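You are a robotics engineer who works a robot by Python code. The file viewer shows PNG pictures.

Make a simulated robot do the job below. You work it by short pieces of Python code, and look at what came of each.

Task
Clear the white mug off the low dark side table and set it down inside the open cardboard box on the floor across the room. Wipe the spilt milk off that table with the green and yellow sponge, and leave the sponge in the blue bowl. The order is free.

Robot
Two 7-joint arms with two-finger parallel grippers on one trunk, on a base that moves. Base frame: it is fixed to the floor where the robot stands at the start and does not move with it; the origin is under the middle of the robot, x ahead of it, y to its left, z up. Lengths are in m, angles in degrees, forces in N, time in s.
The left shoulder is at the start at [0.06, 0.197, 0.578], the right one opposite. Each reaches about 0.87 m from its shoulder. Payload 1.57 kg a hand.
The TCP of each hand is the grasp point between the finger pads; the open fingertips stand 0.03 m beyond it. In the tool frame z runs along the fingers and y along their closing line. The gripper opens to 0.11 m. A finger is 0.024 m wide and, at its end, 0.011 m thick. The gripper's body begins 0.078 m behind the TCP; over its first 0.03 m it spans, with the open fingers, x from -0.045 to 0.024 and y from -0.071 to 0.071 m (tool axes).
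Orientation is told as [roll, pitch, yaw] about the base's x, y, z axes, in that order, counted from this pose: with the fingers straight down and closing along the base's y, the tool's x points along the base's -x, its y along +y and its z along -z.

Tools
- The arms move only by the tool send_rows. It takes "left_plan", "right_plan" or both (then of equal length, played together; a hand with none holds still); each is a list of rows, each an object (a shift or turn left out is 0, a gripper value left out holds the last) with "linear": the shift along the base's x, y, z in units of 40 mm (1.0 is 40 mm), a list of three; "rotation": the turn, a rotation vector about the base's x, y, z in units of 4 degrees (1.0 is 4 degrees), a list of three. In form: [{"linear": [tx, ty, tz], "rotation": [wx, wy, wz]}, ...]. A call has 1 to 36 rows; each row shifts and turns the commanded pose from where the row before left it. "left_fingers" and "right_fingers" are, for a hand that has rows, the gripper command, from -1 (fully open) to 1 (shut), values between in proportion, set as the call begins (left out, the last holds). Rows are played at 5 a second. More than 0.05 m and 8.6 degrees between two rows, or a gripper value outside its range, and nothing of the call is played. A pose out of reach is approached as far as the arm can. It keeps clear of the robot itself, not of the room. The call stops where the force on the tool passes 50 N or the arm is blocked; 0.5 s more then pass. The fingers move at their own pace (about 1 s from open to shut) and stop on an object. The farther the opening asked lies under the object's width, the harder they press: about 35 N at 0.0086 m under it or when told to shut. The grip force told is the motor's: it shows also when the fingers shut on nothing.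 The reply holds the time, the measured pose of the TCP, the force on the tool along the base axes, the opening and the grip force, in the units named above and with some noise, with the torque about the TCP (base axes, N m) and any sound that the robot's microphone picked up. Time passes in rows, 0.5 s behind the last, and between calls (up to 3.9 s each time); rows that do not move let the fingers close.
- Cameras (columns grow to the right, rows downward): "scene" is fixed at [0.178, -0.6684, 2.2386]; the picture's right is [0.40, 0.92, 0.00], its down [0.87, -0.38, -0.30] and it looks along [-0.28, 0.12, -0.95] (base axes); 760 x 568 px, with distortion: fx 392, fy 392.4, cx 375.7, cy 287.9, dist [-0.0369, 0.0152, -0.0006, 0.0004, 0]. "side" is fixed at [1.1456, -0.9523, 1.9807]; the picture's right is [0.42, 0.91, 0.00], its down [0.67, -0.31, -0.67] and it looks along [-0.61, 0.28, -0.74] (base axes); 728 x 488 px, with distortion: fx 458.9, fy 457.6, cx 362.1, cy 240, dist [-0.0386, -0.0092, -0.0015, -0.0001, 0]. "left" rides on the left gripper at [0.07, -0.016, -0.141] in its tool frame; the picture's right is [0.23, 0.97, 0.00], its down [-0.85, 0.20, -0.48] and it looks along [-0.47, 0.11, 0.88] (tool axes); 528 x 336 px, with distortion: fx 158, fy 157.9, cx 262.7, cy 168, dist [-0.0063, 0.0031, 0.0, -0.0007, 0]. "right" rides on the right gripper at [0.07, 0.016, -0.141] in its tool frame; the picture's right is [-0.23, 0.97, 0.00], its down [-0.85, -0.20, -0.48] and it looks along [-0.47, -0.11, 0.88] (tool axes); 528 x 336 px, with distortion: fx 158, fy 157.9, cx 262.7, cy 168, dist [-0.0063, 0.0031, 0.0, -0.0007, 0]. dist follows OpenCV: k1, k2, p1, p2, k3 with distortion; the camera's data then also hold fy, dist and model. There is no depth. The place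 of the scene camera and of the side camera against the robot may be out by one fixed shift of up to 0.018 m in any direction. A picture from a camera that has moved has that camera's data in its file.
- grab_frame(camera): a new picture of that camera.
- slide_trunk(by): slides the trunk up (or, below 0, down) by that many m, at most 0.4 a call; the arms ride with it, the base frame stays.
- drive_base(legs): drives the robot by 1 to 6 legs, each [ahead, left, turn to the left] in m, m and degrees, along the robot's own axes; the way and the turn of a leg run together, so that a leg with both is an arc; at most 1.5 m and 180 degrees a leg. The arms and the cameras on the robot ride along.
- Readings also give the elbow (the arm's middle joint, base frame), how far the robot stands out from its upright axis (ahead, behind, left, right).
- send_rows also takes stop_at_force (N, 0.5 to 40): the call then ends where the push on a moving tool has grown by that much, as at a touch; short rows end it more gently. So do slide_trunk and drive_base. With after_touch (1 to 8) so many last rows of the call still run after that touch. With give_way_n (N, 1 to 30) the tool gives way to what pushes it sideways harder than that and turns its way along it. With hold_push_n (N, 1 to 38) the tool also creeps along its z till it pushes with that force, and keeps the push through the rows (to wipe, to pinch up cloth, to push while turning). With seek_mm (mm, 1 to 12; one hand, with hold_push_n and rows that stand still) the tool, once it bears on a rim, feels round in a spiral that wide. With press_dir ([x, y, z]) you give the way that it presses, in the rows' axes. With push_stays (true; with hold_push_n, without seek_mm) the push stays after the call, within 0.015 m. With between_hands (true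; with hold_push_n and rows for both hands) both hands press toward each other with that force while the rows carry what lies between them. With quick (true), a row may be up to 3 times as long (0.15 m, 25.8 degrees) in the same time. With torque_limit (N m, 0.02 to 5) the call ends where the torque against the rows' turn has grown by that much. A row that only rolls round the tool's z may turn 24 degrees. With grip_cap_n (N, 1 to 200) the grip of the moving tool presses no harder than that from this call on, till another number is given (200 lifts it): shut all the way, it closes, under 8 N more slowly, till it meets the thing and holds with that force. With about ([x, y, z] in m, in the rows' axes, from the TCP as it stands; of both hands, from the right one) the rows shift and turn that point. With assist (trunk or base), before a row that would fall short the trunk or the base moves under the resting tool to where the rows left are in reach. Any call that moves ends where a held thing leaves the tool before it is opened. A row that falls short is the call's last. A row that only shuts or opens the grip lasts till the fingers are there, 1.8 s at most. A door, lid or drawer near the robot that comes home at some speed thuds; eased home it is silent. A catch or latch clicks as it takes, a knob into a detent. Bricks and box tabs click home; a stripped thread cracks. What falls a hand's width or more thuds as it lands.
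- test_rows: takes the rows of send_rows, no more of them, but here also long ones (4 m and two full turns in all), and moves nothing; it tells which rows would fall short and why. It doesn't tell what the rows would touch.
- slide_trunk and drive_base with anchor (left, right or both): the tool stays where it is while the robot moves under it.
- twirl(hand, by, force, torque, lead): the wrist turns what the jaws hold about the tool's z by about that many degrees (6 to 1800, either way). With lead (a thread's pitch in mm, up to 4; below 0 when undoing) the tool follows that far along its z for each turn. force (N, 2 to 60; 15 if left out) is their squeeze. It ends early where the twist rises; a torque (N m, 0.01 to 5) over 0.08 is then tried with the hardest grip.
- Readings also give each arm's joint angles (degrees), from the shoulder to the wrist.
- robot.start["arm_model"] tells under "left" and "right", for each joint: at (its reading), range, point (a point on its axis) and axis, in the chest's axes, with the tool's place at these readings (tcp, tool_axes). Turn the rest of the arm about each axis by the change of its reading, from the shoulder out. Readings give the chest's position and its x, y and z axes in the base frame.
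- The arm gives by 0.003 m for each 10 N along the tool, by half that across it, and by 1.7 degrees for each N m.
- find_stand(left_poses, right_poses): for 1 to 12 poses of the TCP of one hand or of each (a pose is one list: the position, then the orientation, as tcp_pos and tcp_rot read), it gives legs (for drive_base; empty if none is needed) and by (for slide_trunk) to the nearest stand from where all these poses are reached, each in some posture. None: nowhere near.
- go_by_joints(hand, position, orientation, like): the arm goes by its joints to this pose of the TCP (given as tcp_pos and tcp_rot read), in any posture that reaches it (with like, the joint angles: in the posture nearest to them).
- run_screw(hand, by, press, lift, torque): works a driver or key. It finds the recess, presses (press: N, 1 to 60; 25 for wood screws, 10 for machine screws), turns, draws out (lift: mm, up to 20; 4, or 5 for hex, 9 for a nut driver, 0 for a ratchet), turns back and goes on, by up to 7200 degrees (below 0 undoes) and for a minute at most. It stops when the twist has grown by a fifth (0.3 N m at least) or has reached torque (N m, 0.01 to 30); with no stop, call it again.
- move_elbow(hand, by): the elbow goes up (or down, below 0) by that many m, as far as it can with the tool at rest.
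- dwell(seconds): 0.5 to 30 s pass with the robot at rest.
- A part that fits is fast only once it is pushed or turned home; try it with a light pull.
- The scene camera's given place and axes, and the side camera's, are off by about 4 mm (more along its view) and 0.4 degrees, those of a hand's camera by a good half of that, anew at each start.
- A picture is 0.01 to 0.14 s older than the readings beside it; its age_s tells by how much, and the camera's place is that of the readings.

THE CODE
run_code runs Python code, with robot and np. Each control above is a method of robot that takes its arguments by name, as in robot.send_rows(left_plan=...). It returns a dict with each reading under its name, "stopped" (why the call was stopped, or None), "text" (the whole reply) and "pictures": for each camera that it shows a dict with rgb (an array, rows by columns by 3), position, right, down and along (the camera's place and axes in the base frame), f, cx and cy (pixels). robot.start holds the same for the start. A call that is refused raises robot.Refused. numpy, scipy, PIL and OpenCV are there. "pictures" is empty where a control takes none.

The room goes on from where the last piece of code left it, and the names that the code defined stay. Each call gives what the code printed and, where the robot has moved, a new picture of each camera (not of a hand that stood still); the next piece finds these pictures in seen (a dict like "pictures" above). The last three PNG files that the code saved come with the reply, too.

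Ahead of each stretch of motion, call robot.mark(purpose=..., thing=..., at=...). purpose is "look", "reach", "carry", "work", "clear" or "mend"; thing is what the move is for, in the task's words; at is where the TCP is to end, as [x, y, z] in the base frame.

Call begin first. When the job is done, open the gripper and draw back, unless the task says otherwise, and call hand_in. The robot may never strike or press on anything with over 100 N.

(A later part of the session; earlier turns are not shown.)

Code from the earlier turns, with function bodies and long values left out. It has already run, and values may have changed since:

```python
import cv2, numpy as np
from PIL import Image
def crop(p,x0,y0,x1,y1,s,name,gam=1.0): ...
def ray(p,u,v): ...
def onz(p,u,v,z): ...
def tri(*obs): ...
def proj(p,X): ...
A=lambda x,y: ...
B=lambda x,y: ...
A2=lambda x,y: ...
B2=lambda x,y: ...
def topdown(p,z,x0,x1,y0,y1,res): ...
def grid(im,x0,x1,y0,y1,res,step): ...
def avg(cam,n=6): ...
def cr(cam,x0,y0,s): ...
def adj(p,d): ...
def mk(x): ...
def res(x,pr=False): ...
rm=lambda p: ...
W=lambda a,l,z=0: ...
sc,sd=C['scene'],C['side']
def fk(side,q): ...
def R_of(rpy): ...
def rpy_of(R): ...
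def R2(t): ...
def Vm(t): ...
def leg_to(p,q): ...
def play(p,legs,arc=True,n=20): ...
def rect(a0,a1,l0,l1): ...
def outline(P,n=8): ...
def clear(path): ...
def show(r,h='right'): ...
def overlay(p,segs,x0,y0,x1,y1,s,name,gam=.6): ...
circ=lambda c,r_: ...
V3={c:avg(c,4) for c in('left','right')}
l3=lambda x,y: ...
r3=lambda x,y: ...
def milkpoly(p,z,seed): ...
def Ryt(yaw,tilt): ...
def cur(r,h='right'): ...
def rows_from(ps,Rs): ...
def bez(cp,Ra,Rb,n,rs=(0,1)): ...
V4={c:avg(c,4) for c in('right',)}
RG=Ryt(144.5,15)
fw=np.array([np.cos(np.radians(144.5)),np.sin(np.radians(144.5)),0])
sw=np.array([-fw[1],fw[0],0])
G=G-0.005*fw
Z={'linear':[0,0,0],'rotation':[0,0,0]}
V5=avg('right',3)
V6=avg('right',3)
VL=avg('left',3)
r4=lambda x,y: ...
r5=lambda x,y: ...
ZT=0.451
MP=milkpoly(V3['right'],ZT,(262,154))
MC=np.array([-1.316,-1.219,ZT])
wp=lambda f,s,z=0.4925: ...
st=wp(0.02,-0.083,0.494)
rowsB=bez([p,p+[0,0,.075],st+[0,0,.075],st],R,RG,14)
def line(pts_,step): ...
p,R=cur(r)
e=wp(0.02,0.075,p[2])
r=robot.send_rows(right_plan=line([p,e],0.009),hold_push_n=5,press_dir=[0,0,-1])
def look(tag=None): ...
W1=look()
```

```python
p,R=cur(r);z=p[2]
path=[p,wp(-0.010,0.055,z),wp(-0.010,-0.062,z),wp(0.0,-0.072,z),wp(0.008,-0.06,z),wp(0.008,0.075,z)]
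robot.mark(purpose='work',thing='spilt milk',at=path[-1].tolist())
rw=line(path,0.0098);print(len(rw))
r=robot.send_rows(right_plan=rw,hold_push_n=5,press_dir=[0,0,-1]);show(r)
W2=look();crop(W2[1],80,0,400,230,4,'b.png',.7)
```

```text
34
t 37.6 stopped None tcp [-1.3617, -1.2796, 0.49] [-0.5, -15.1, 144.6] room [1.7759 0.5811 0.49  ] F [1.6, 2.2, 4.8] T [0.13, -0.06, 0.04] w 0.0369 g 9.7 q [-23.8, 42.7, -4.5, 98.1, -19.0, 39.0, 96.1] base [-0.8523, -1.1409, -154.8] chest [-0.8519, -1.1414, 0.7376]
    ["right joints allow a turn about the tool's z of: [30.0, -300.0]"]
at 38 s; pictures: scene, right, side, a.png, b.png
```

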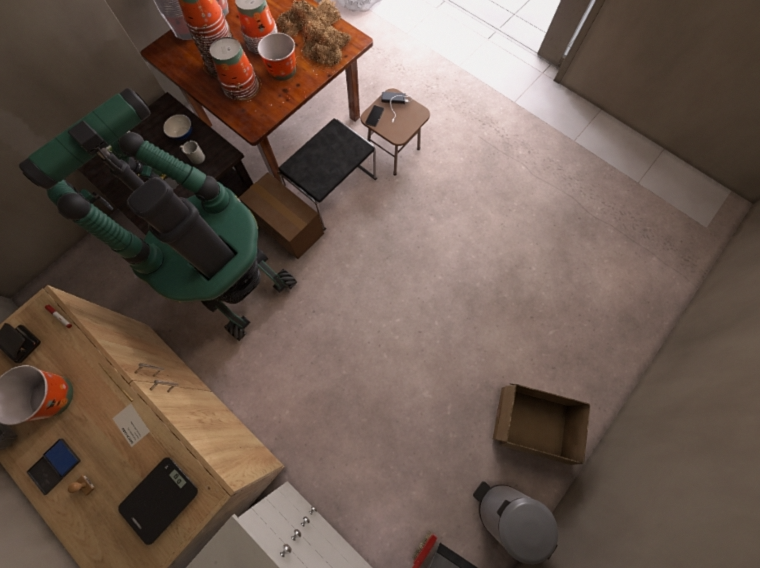

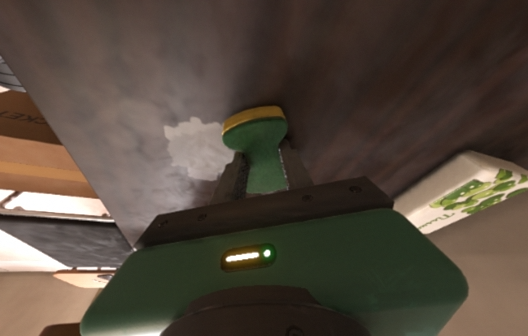

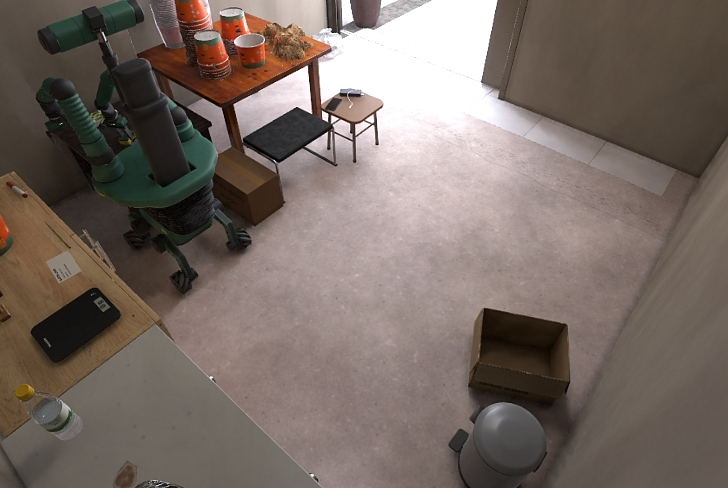

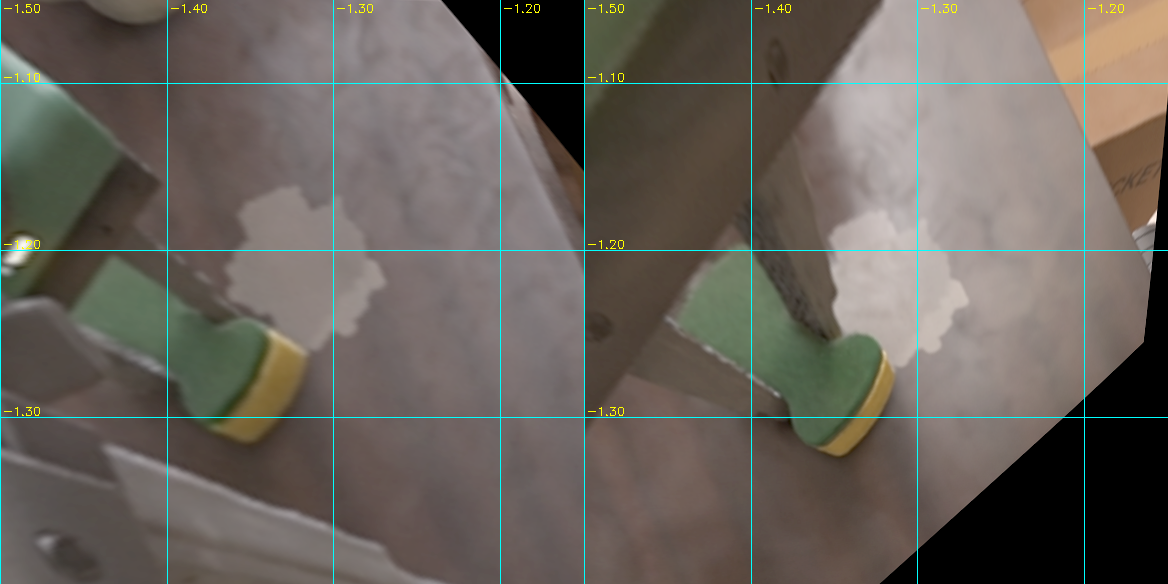

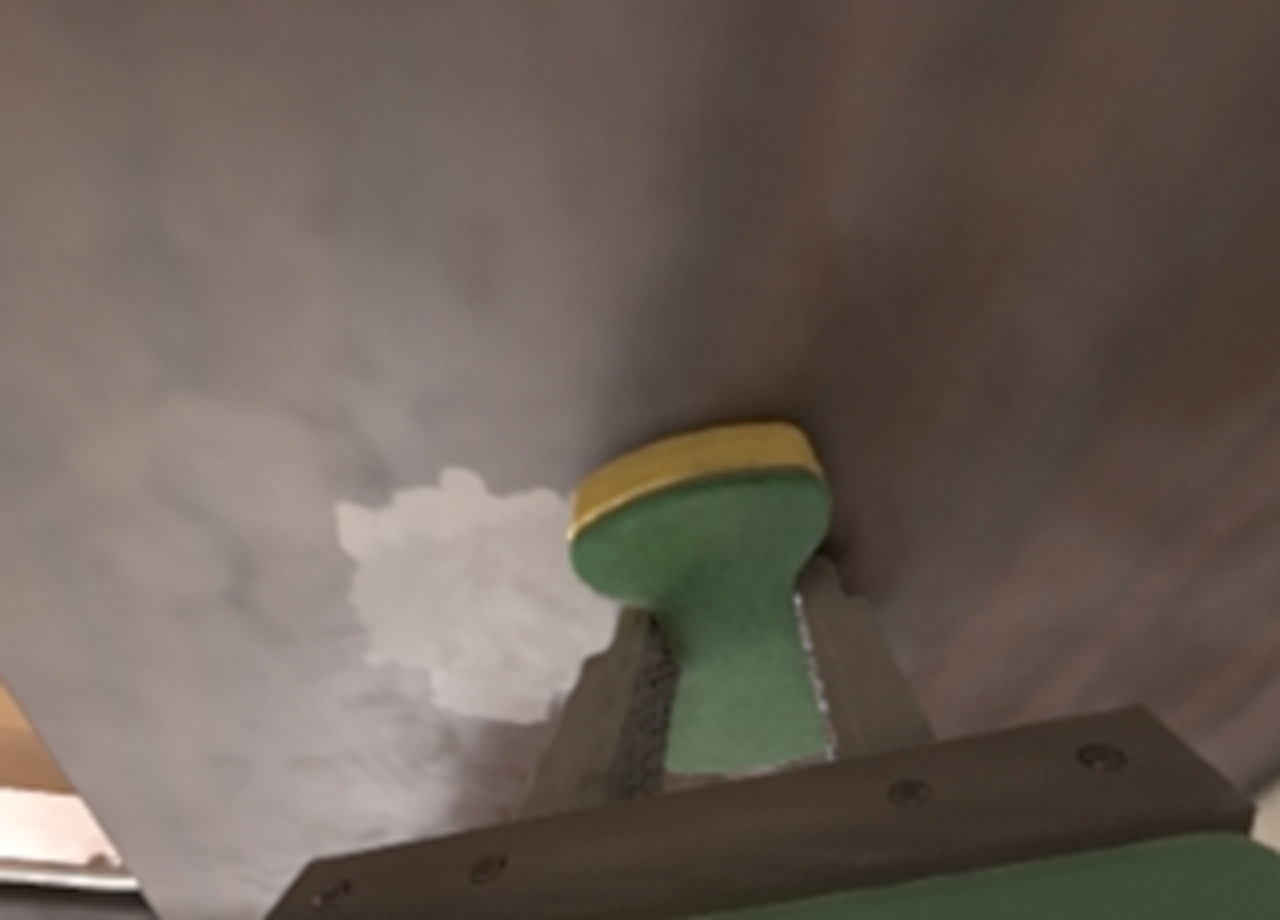

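```python
p,R=cur(r);z=p[2]
path=[p,wp(-0.005,0.05,z),wp(-0.005,-0.062,z),wp(0.006,0.06,z),wp(-0.004,-0.062,z),wp(0.004,0.078,z)]
robot.mark(purpose='work',thing='spilt milk',at=path[-1].tolist())
rw=line(path,0.016);print(len(rw))
r=robot.send_rows(right_plan=rw,hold_push_n=6,press_dir=[0,0,-1]);show(r)
W3=look();crop(W3[1],80,0,400,230,4,'b.png',.7)
def contrast(Lp):
    im=Lp['rgb'].astype(float)
    f=lambda X:np.mean([im[int(round(v)),int(round(u))].mean() for u,v in proj(Lp,np.array(X))])
    c=MC+[-.003,.004,0]
    return round(f(circ(c,.02)),1),round(f([c+0.058*np.array([np.cos(t),np.sin(t),0]) for t in np.radians(np.arange(-60,140,5))]),1)
print([contrast(w) for w in(V3['left'],W1[0],W2[0],W3[0])])
```

```text
35
t 45.1 stopped None tcp [-1.3607, -1.282, 0.4881] [-0.6, -15.1, 144.6] room [1.776  0.5837 0.4881] F [2.5, 2.8, 5.7] T [0.11, -0.09, -0.03] w 0.0367 g 9.5 q [-26.4, 43.2, -7.5, 97.6, -15.7, 38.8, 93.9] base [-0.8524, -1.141, -154.8] chest [-0.8517, -1.1413, 0.7375]
    ["right joints allow a turn about the tool's z of: [20.0, -300.0]"]
[(np.float64(212.7), np.float64(63.4)), (np.float64(109.2), np.float64(61.5)), (np.float64(85.9), np.float64(63.8)), (np.float64(63.6), np.float64(59.1))]
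at 45 s; pictures: scene, side, a.png, b.png
```

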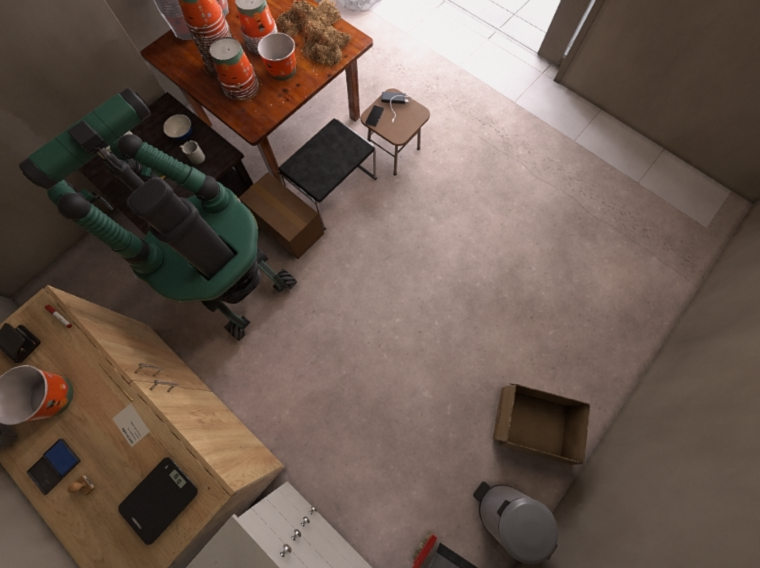

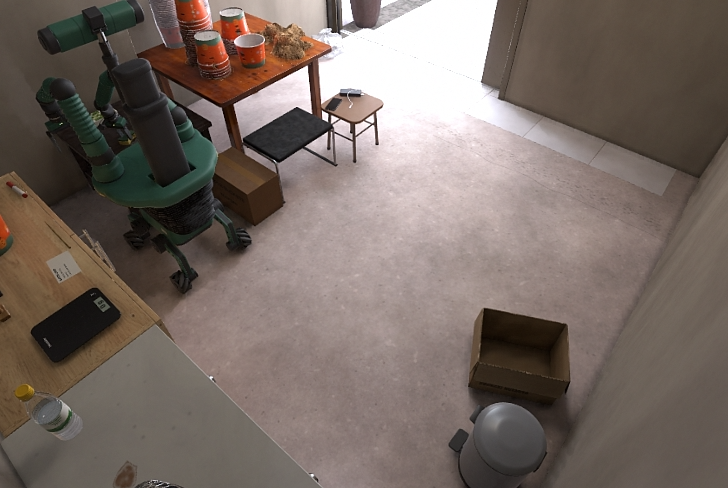

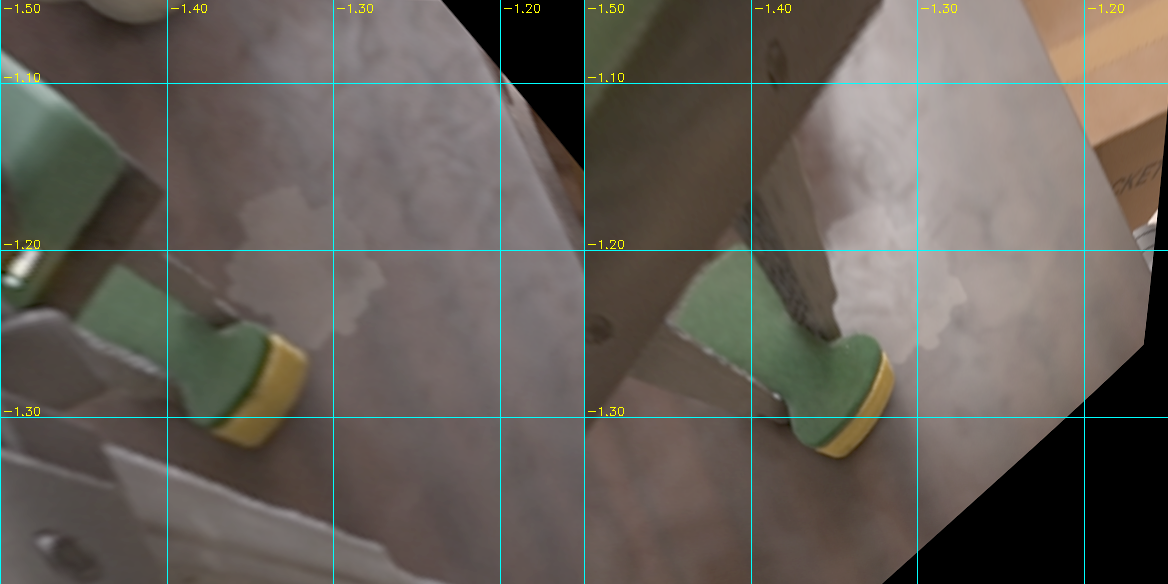

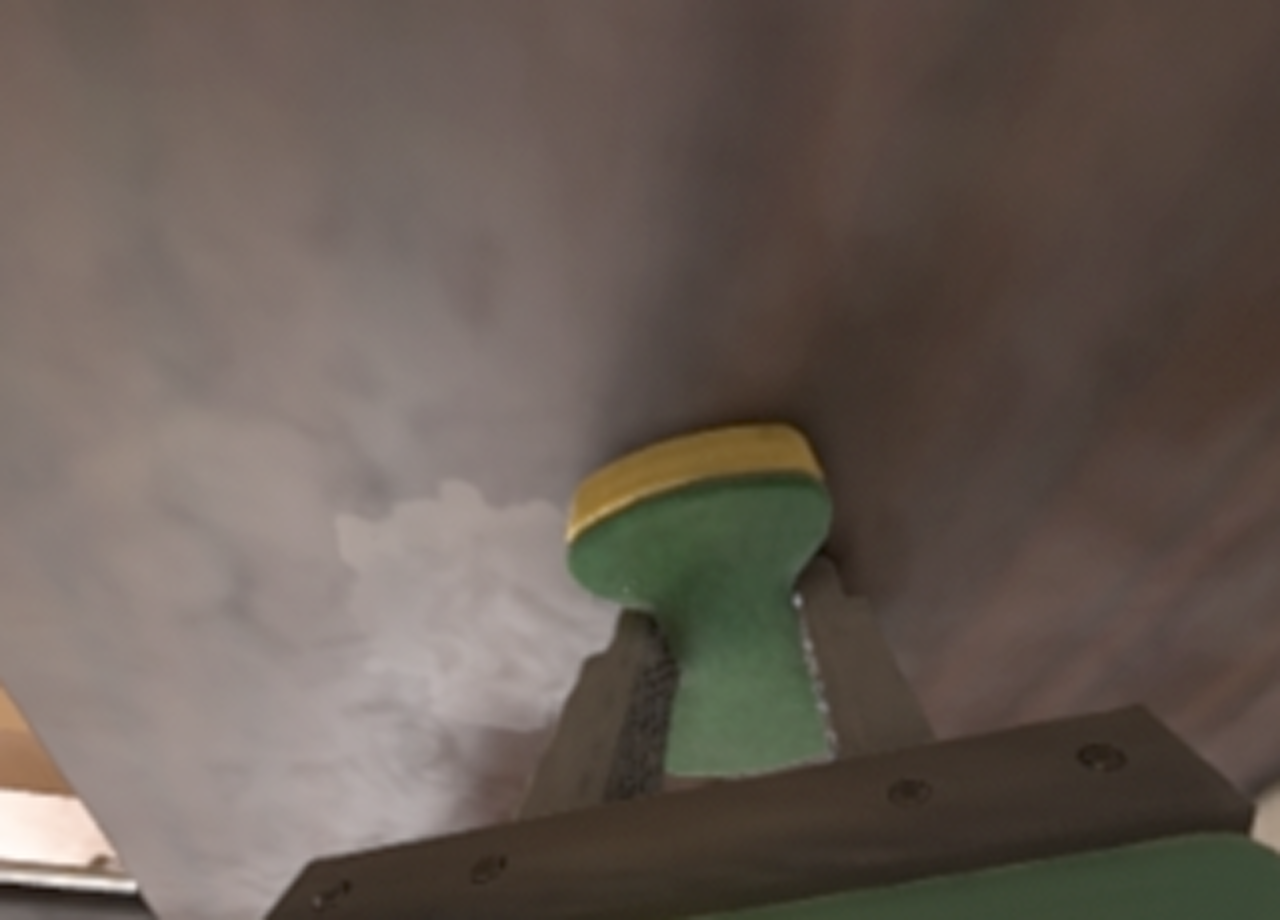

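```python
p,R=cur(r);z=p[2]
path=[p,wp(-0.007,0.058,z),wp(-0.007,-0.060,z),wp(0.006,0.06,z),wp(0.006,-0.060,z),wp(-0.004,0.06,z),wp(-0.004,-0.060,z),wp(0.004,0.080,z)]
robot.mark(purpose='work',thing='spilt milk',at=path[-1].tolist())
rw=line(path,0.0245);print(len(rw))
r=robot.send_rows(right_plan=rw,hold_push_n=5.5,press_dir=[0,0,-1]);show(r)
W4=look();crop(W4[1],80,0,400,230,4,'b.png',.7)
print(contrast(W4[0]))
```

```text
32
t 51.9 stopped None tcp [-1.362, -1.2841, 0.4888] [-0.9, -15.0, 144.6] room [1.7781 0.5851 0.4888] F [1.5, 2.5, 5.5] T [0.16, -0.07, -0.04] w 0.0367 g 10.1 q [-24.6, 43.5, -5.0, 96.6, -18.1, 39.8, 95.7] base [-0.8523, -1.1409, -154.8] chest [-0.852, -1.1415, 0.7378]
    ["right joints allow a turn about the tool's z of: [20.0, -300.0]"]
(np.float64(58.5), np.float64(62.1))
at 52 s; pictures: scene, side, a.png, b.png
```

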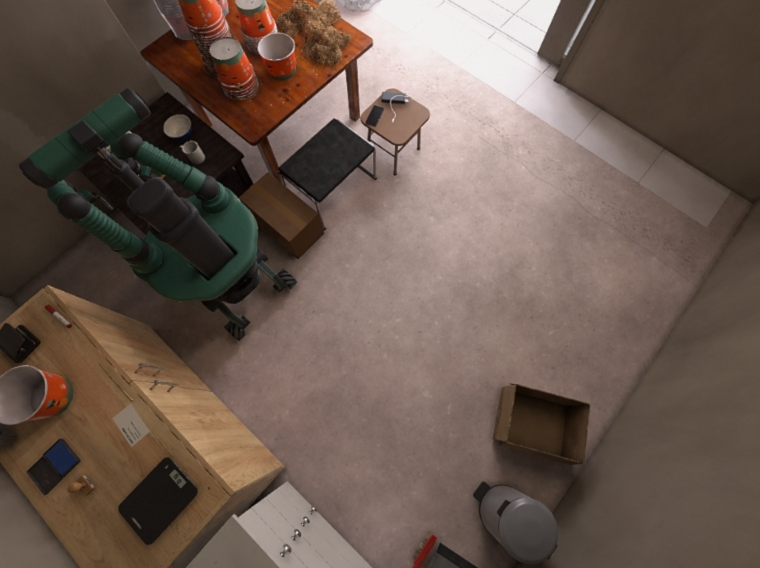

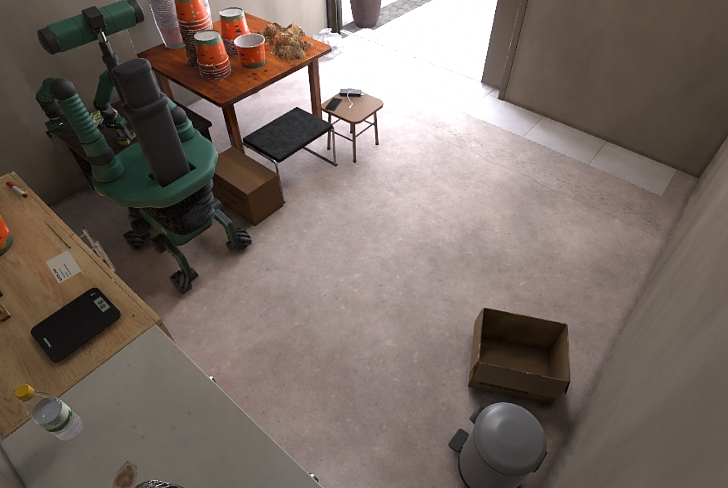

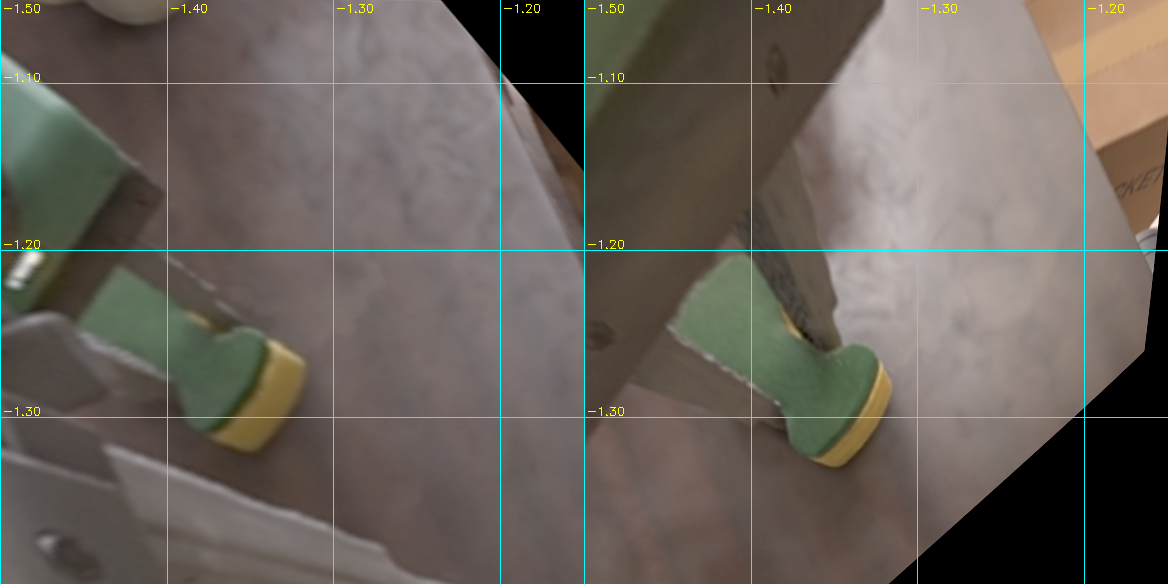

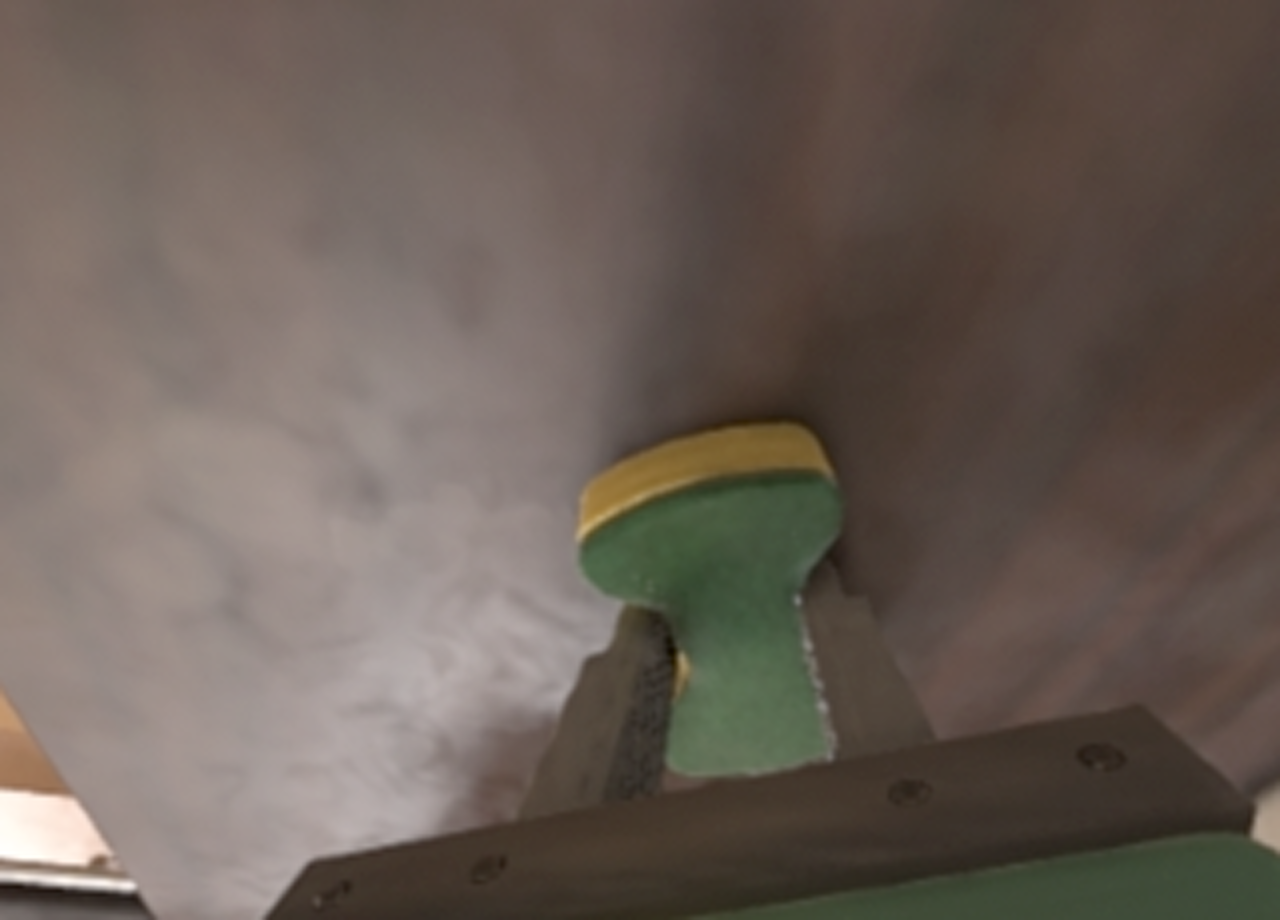

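```python
def avgf(cam,n):
    ims=[]
    for i in range(n):
        p=robot.grab_frame(camera=cam)['pictures'][cam];ims.append(p['rgb'].astype(np.float32))
    p=dict(p);p['rgbf']=np.mean(ims,0);p['rgb']=np.clip(p['rgbf']+.5,0,255).astype(np.uint8);return p
def tdf(p,z,x0,x1,y0,y1,res):
    xs=np.arange(x0,x1,res);ys=np.arange(y1,y0,-res);X,Y=np.meshgrid(xs,ys)
    uv=proj(p,np.stack([X.ravel(),Y.ravel(),np.full(X.size,z)],1)).astype(np.float32)
    return cv2.remap(p.get('rgbf',p['rgb'].astype(np.float32)).mean(2),uv[:,0].reshape(X.shape),uv[:,1].reshape(X.shape),cv2.INTER_CUBIC)
def enh(p,k=14):
    g=tdf(p,ZT,-1.44,-1.20,-1.34,-1.10,0.0005);return np.clip(128+k*(g-cv2.GaussianBlur(g,(0,0),20)),0,255).astype(np.uint8)
E=(avgf('left',12),avgf('right',12))
Image.fromarray(np.vstack([np.hstack([enh(W3[0]),enh(W3[1])]),np.hstack([enh(E[0]),enh(E[1])])])).save('a.png')
a=(-1.72,-1.32,-1.18,-0.94,0.0006)
Image.fromarray(np.vstack([np.hstack([grid(topdown(p,0.546,*a),*a,0.05) for p in ps]) for ps in((sc,sd),(V3['right'],V4['right']),(V5,V3['left']))])).save('b.png')
Image.fromarray(np.vstack([np.hstack([grid(topdown(p,z,*a),*a,0.05) for p in ps]) for ps,z in(((sc,sd),.514),((V3['left'],V4['right']),.518),((V3['left'],V4['right']),.452))])).save('c.png')
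```

```text
at 52 s; pictures: a.png, b.png, c.png
```

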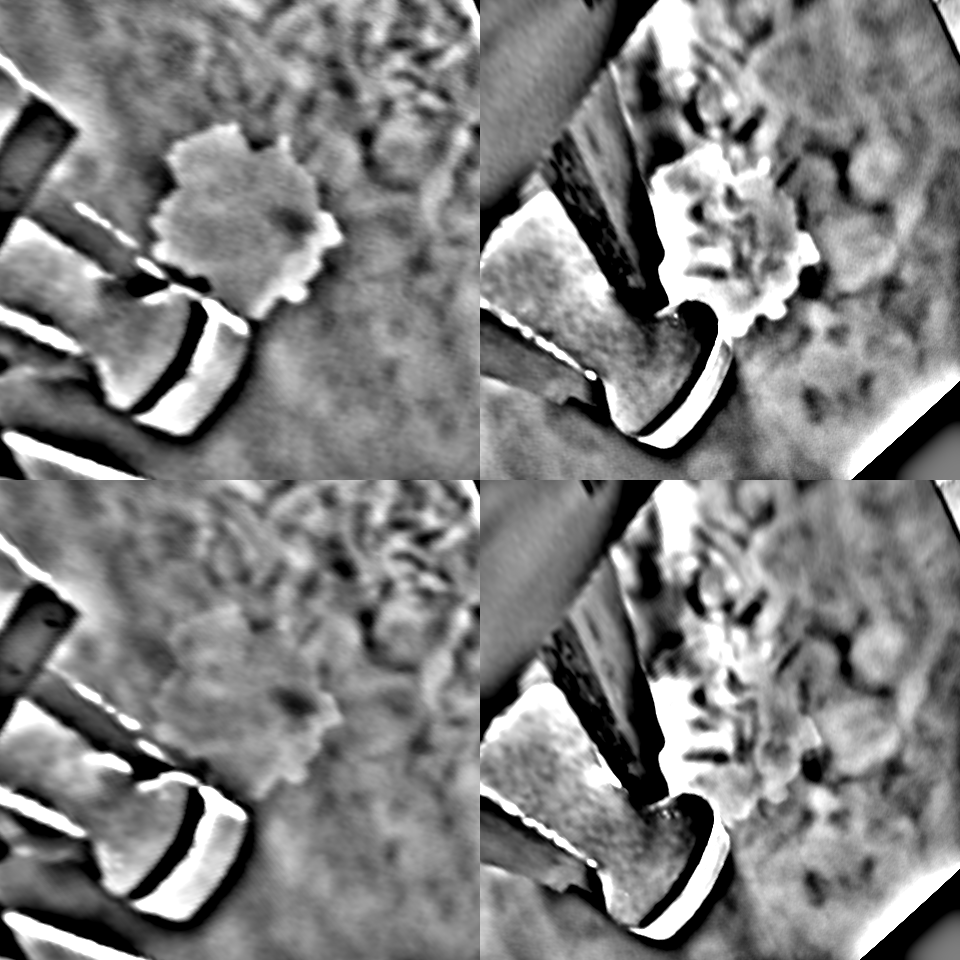

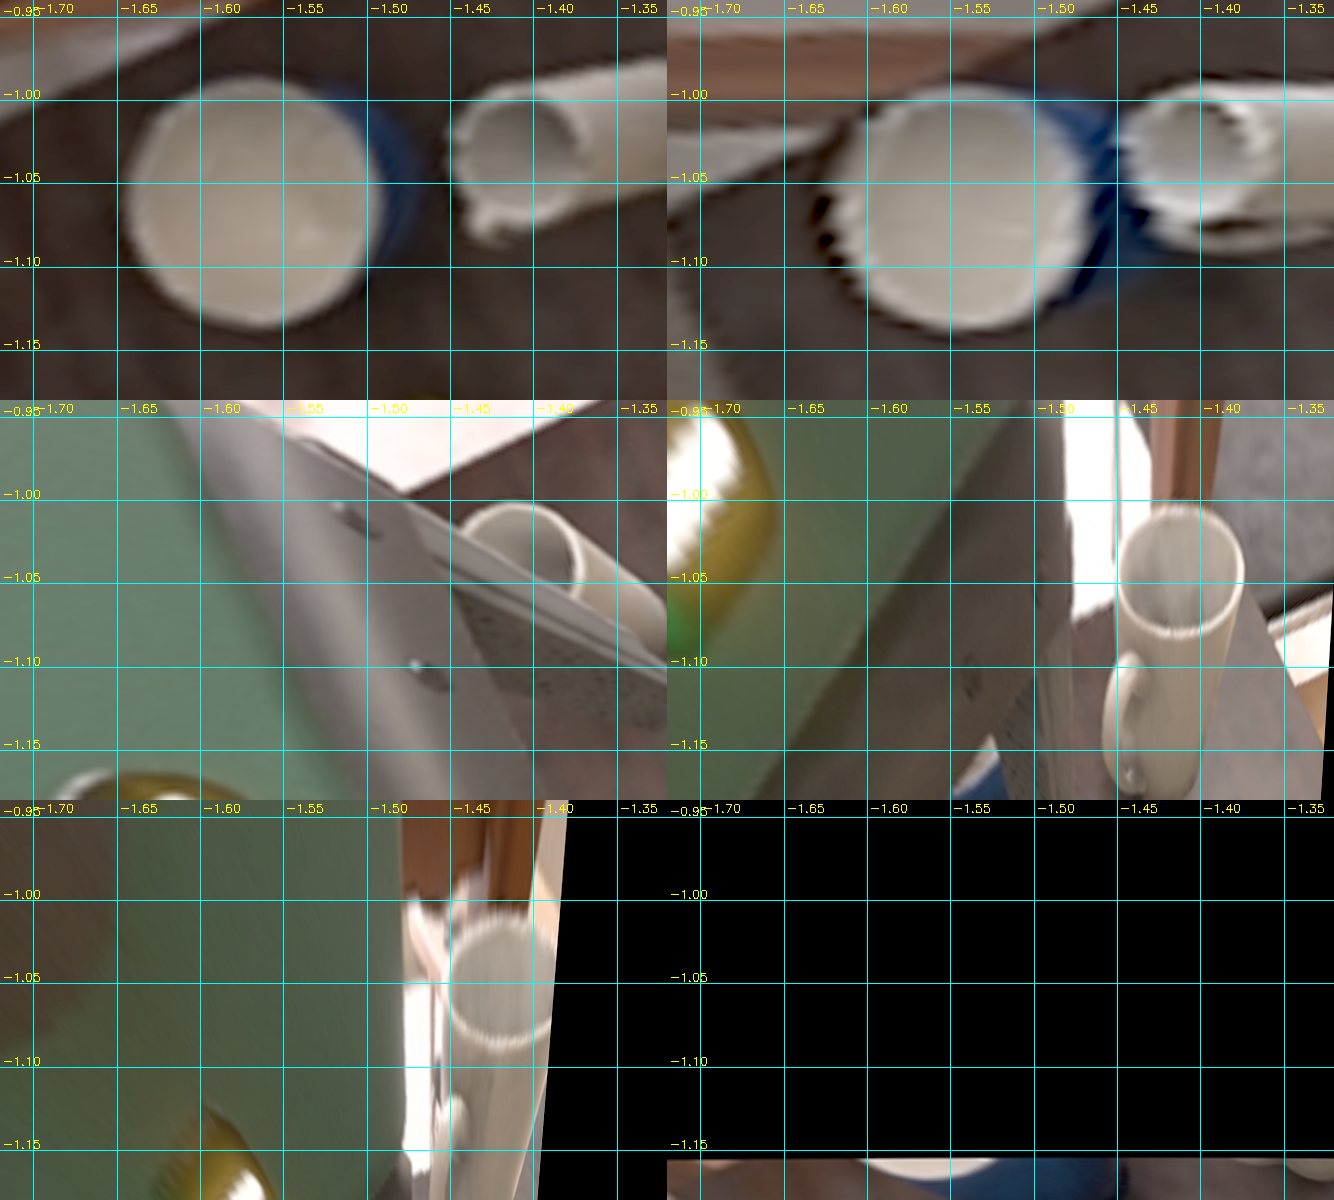

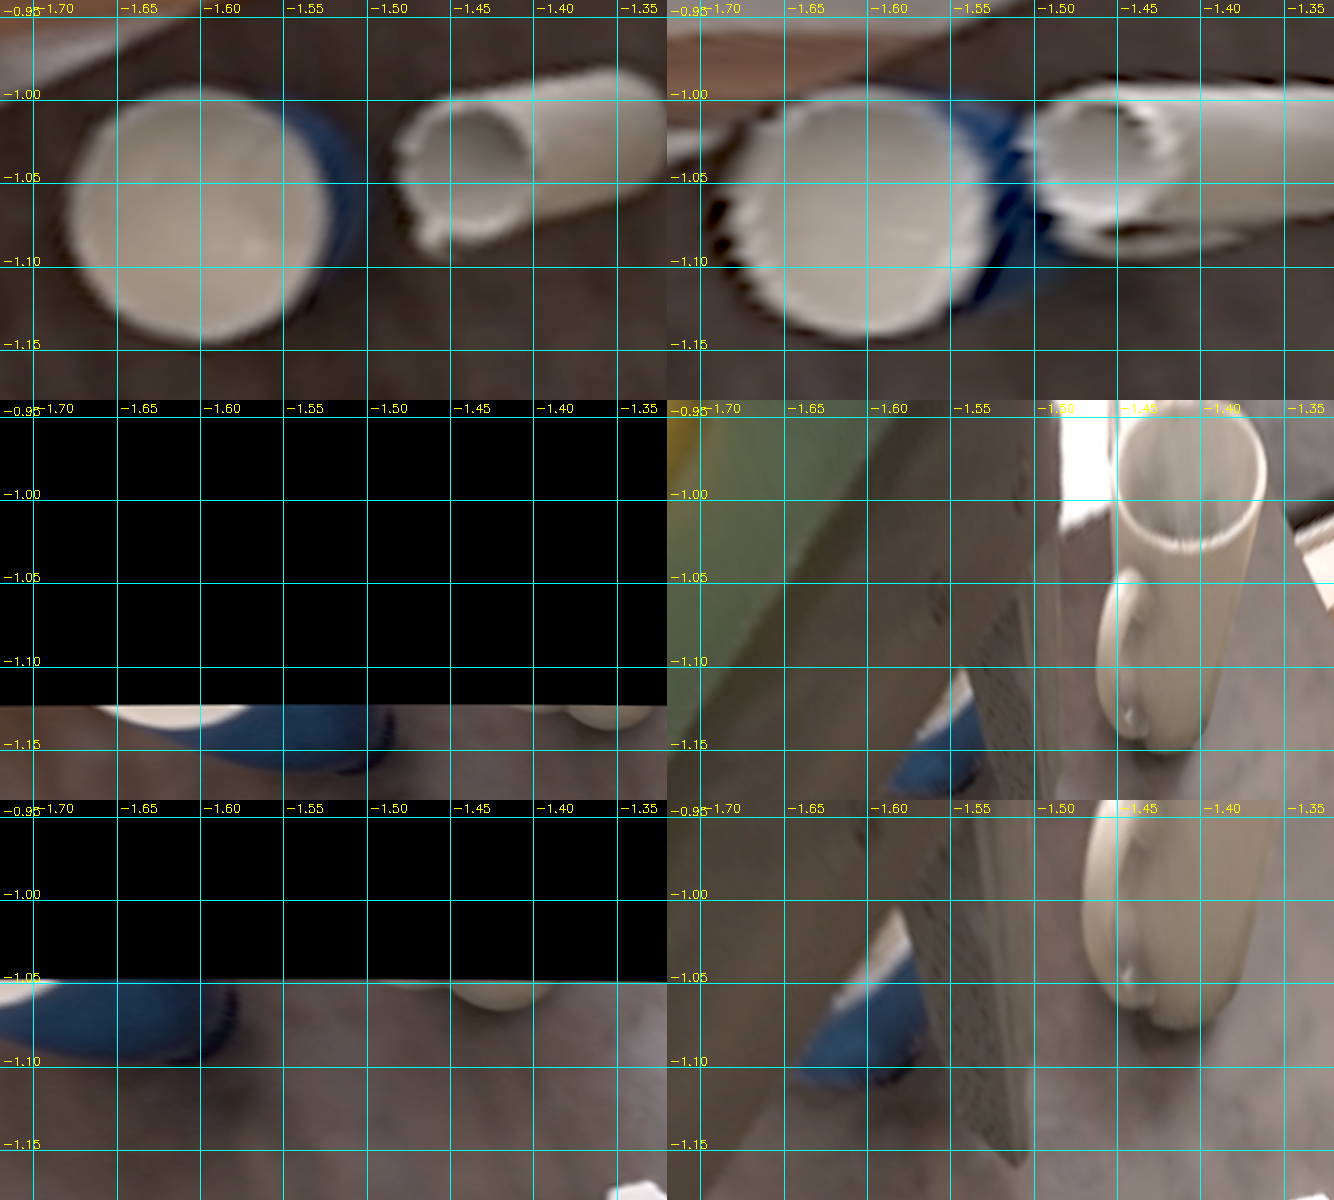

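```python
p,R=cur(r);z=p[2]
path=[p,wp(-0.008,0.055,z),wp(-0.008,-0.064,z),wp(-0.003,0.062,z),wp(0.007,-0.064,z),wp(0.003,0.080,z)]
robot.mark(purpose='work',thing='spilt milk',at=path[-1].tolist())
rw=line(path,0.0162);print(len(rw))
r=robot.send_rows(right_plan=rw,hold_push_n=5,press_dir=[0,0,-1]);show(r)
E2=(avgf('left',12),avgf('right',12))
Image.fromarray(np.vstack([np.hstack([enh(E[0]),enh(E[1])]),np.hstack([enh(E2[0]),enh(E2[1])])])).save('a.png')
crop(E2[1],80,0,400,230,4,'b.png',.7);print(contrast(E2[0]))
```

```text
35
t 59.4 stopped None tcp [-1.3614, -1.2868, 0.4896] [-0.6, -14.9, 144.6] room [1.7787 0.5878 0.4896] F [1.1, 4.0, 4.2] T [0.11, -0.03, 0.02] w 0.0367 g 9.6 q [-24.9, 43.5, -5.2, 96.5, -17.9, 39.9, 95.7] base [-0.8524, -1.141, -154.8] chest [-0.8518, -1.1413, 0.7371]
    ["right joints allow a turn about the tool's z of: [20.0, -300.0]"]
(np.float64(56.8), np.float64(64.8))
at 60 s; pictures: scene, side, a.png, b.png
```

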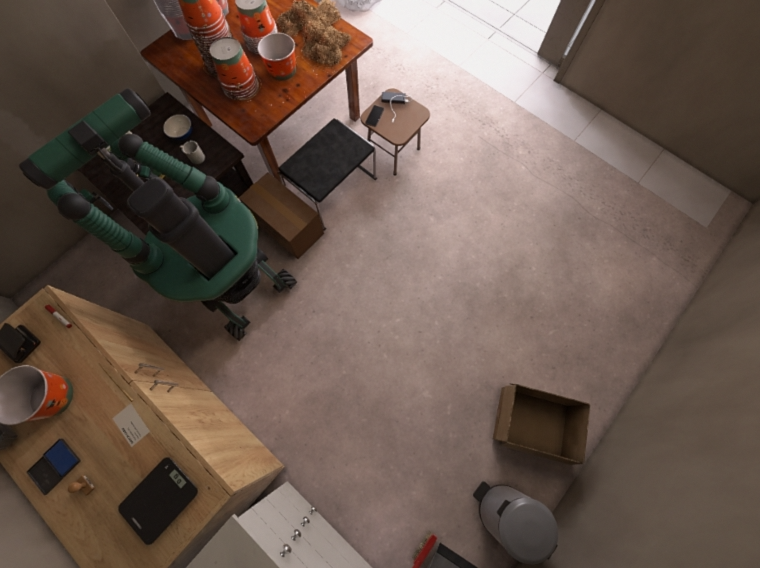

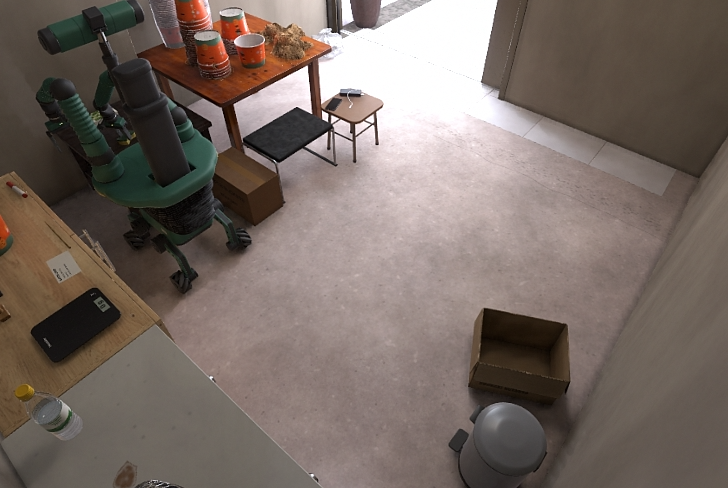

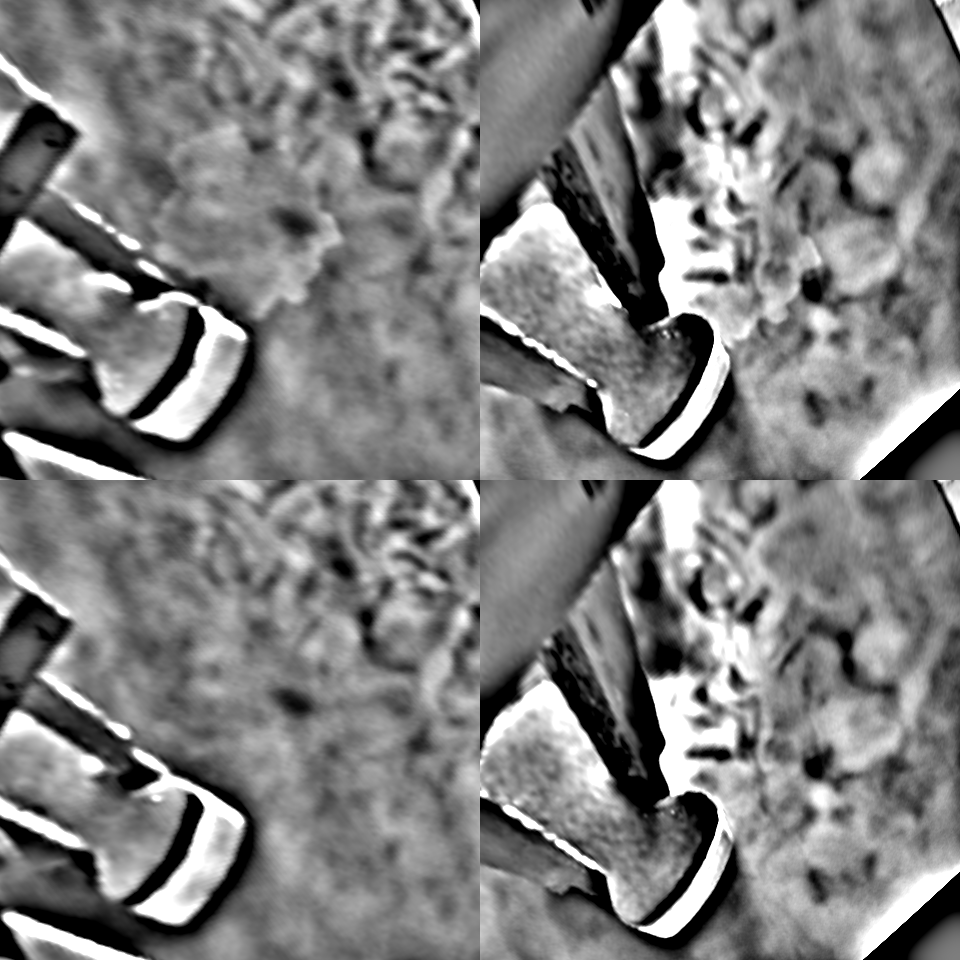

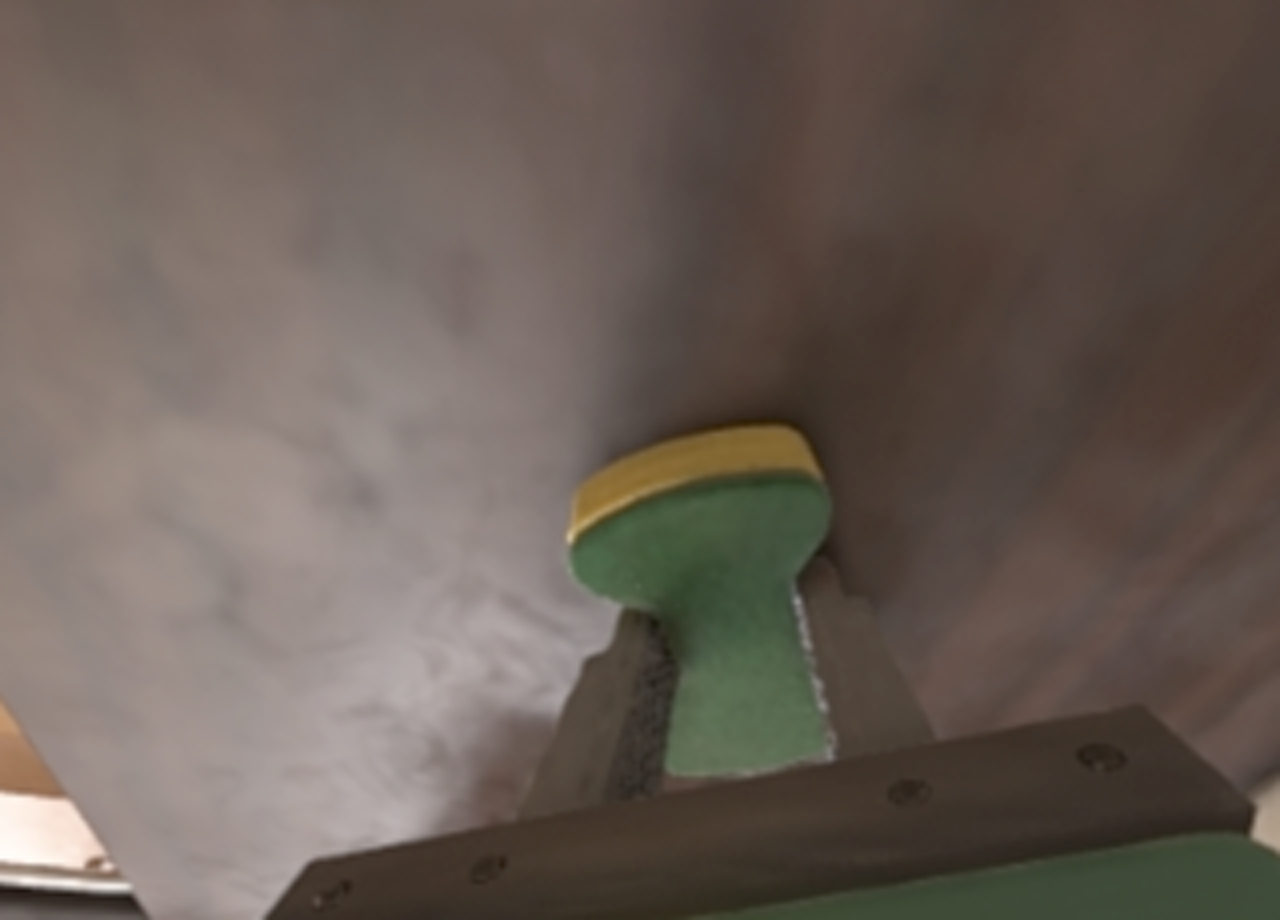

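```python
p,R=cur(r);RB=Ryt(186,15);fb=np.array([np.cos(np.radians(186)),np.sin(np.radians(186)),0])
BW=np.array([-1.601,-1.077,0.518]);hv=BW-0.005*fb;hv[2]=0.58
rw=bez([p,p+[0,0,.15],hv+[0.01,-0.01,.085],hv],R,RB,15,(.12,.95))
print(robot.test_rows(right_plan=rw+bez([hv,hv-[0,0,.08]],RB,RB,4))['text'])
robot.mark(purpose='carry',thing='green and yellow sponge',at=[hv[0],hv[1],0.515])
r=robot.send_rows(right_plan=rw);show(r)
V7={'right':avgf('right',4),'left':avgf('left',10)}
overlay(V7['right'],[circ(BW,.075),circ([-1.412,-1.04,.546],.038)],130,0,400,240,5,'a.png')
a=(-1.72,-1.32,-1.2,-0.94,0.0005)
Image.fromarray(grid(topdown(V7['right'],.518,*a),*a,0.05)).save('b.png')
Image.fromarray(np.hstack([enh(V3['left']),enh(V7['left'])])).save('c.png')
```

```text
every row is in reach
t 63.1 stopped None tcp [-1.5982, -1.0781, 0.578] [0.6, -14.7, -174.2] room [1.9046 0.2983 0.578 ] F [0.4, 0.0, -0.1] T [-0.03, 0.0, -0.02] w 0.0367 g 8.3 q [21.5, 48.9, 8.6, 66.8, -8.6, 50.0, 7.4] base [-0.8524, -1.141, -154.8] chest [-0.8529, -1.1411, 0.7369]
    ["right joints allow a turn about the tool's z of: [190.0, -200.0]"]
at 63 s; pictures: scene, right, side, a.png, b.png, c.png
```

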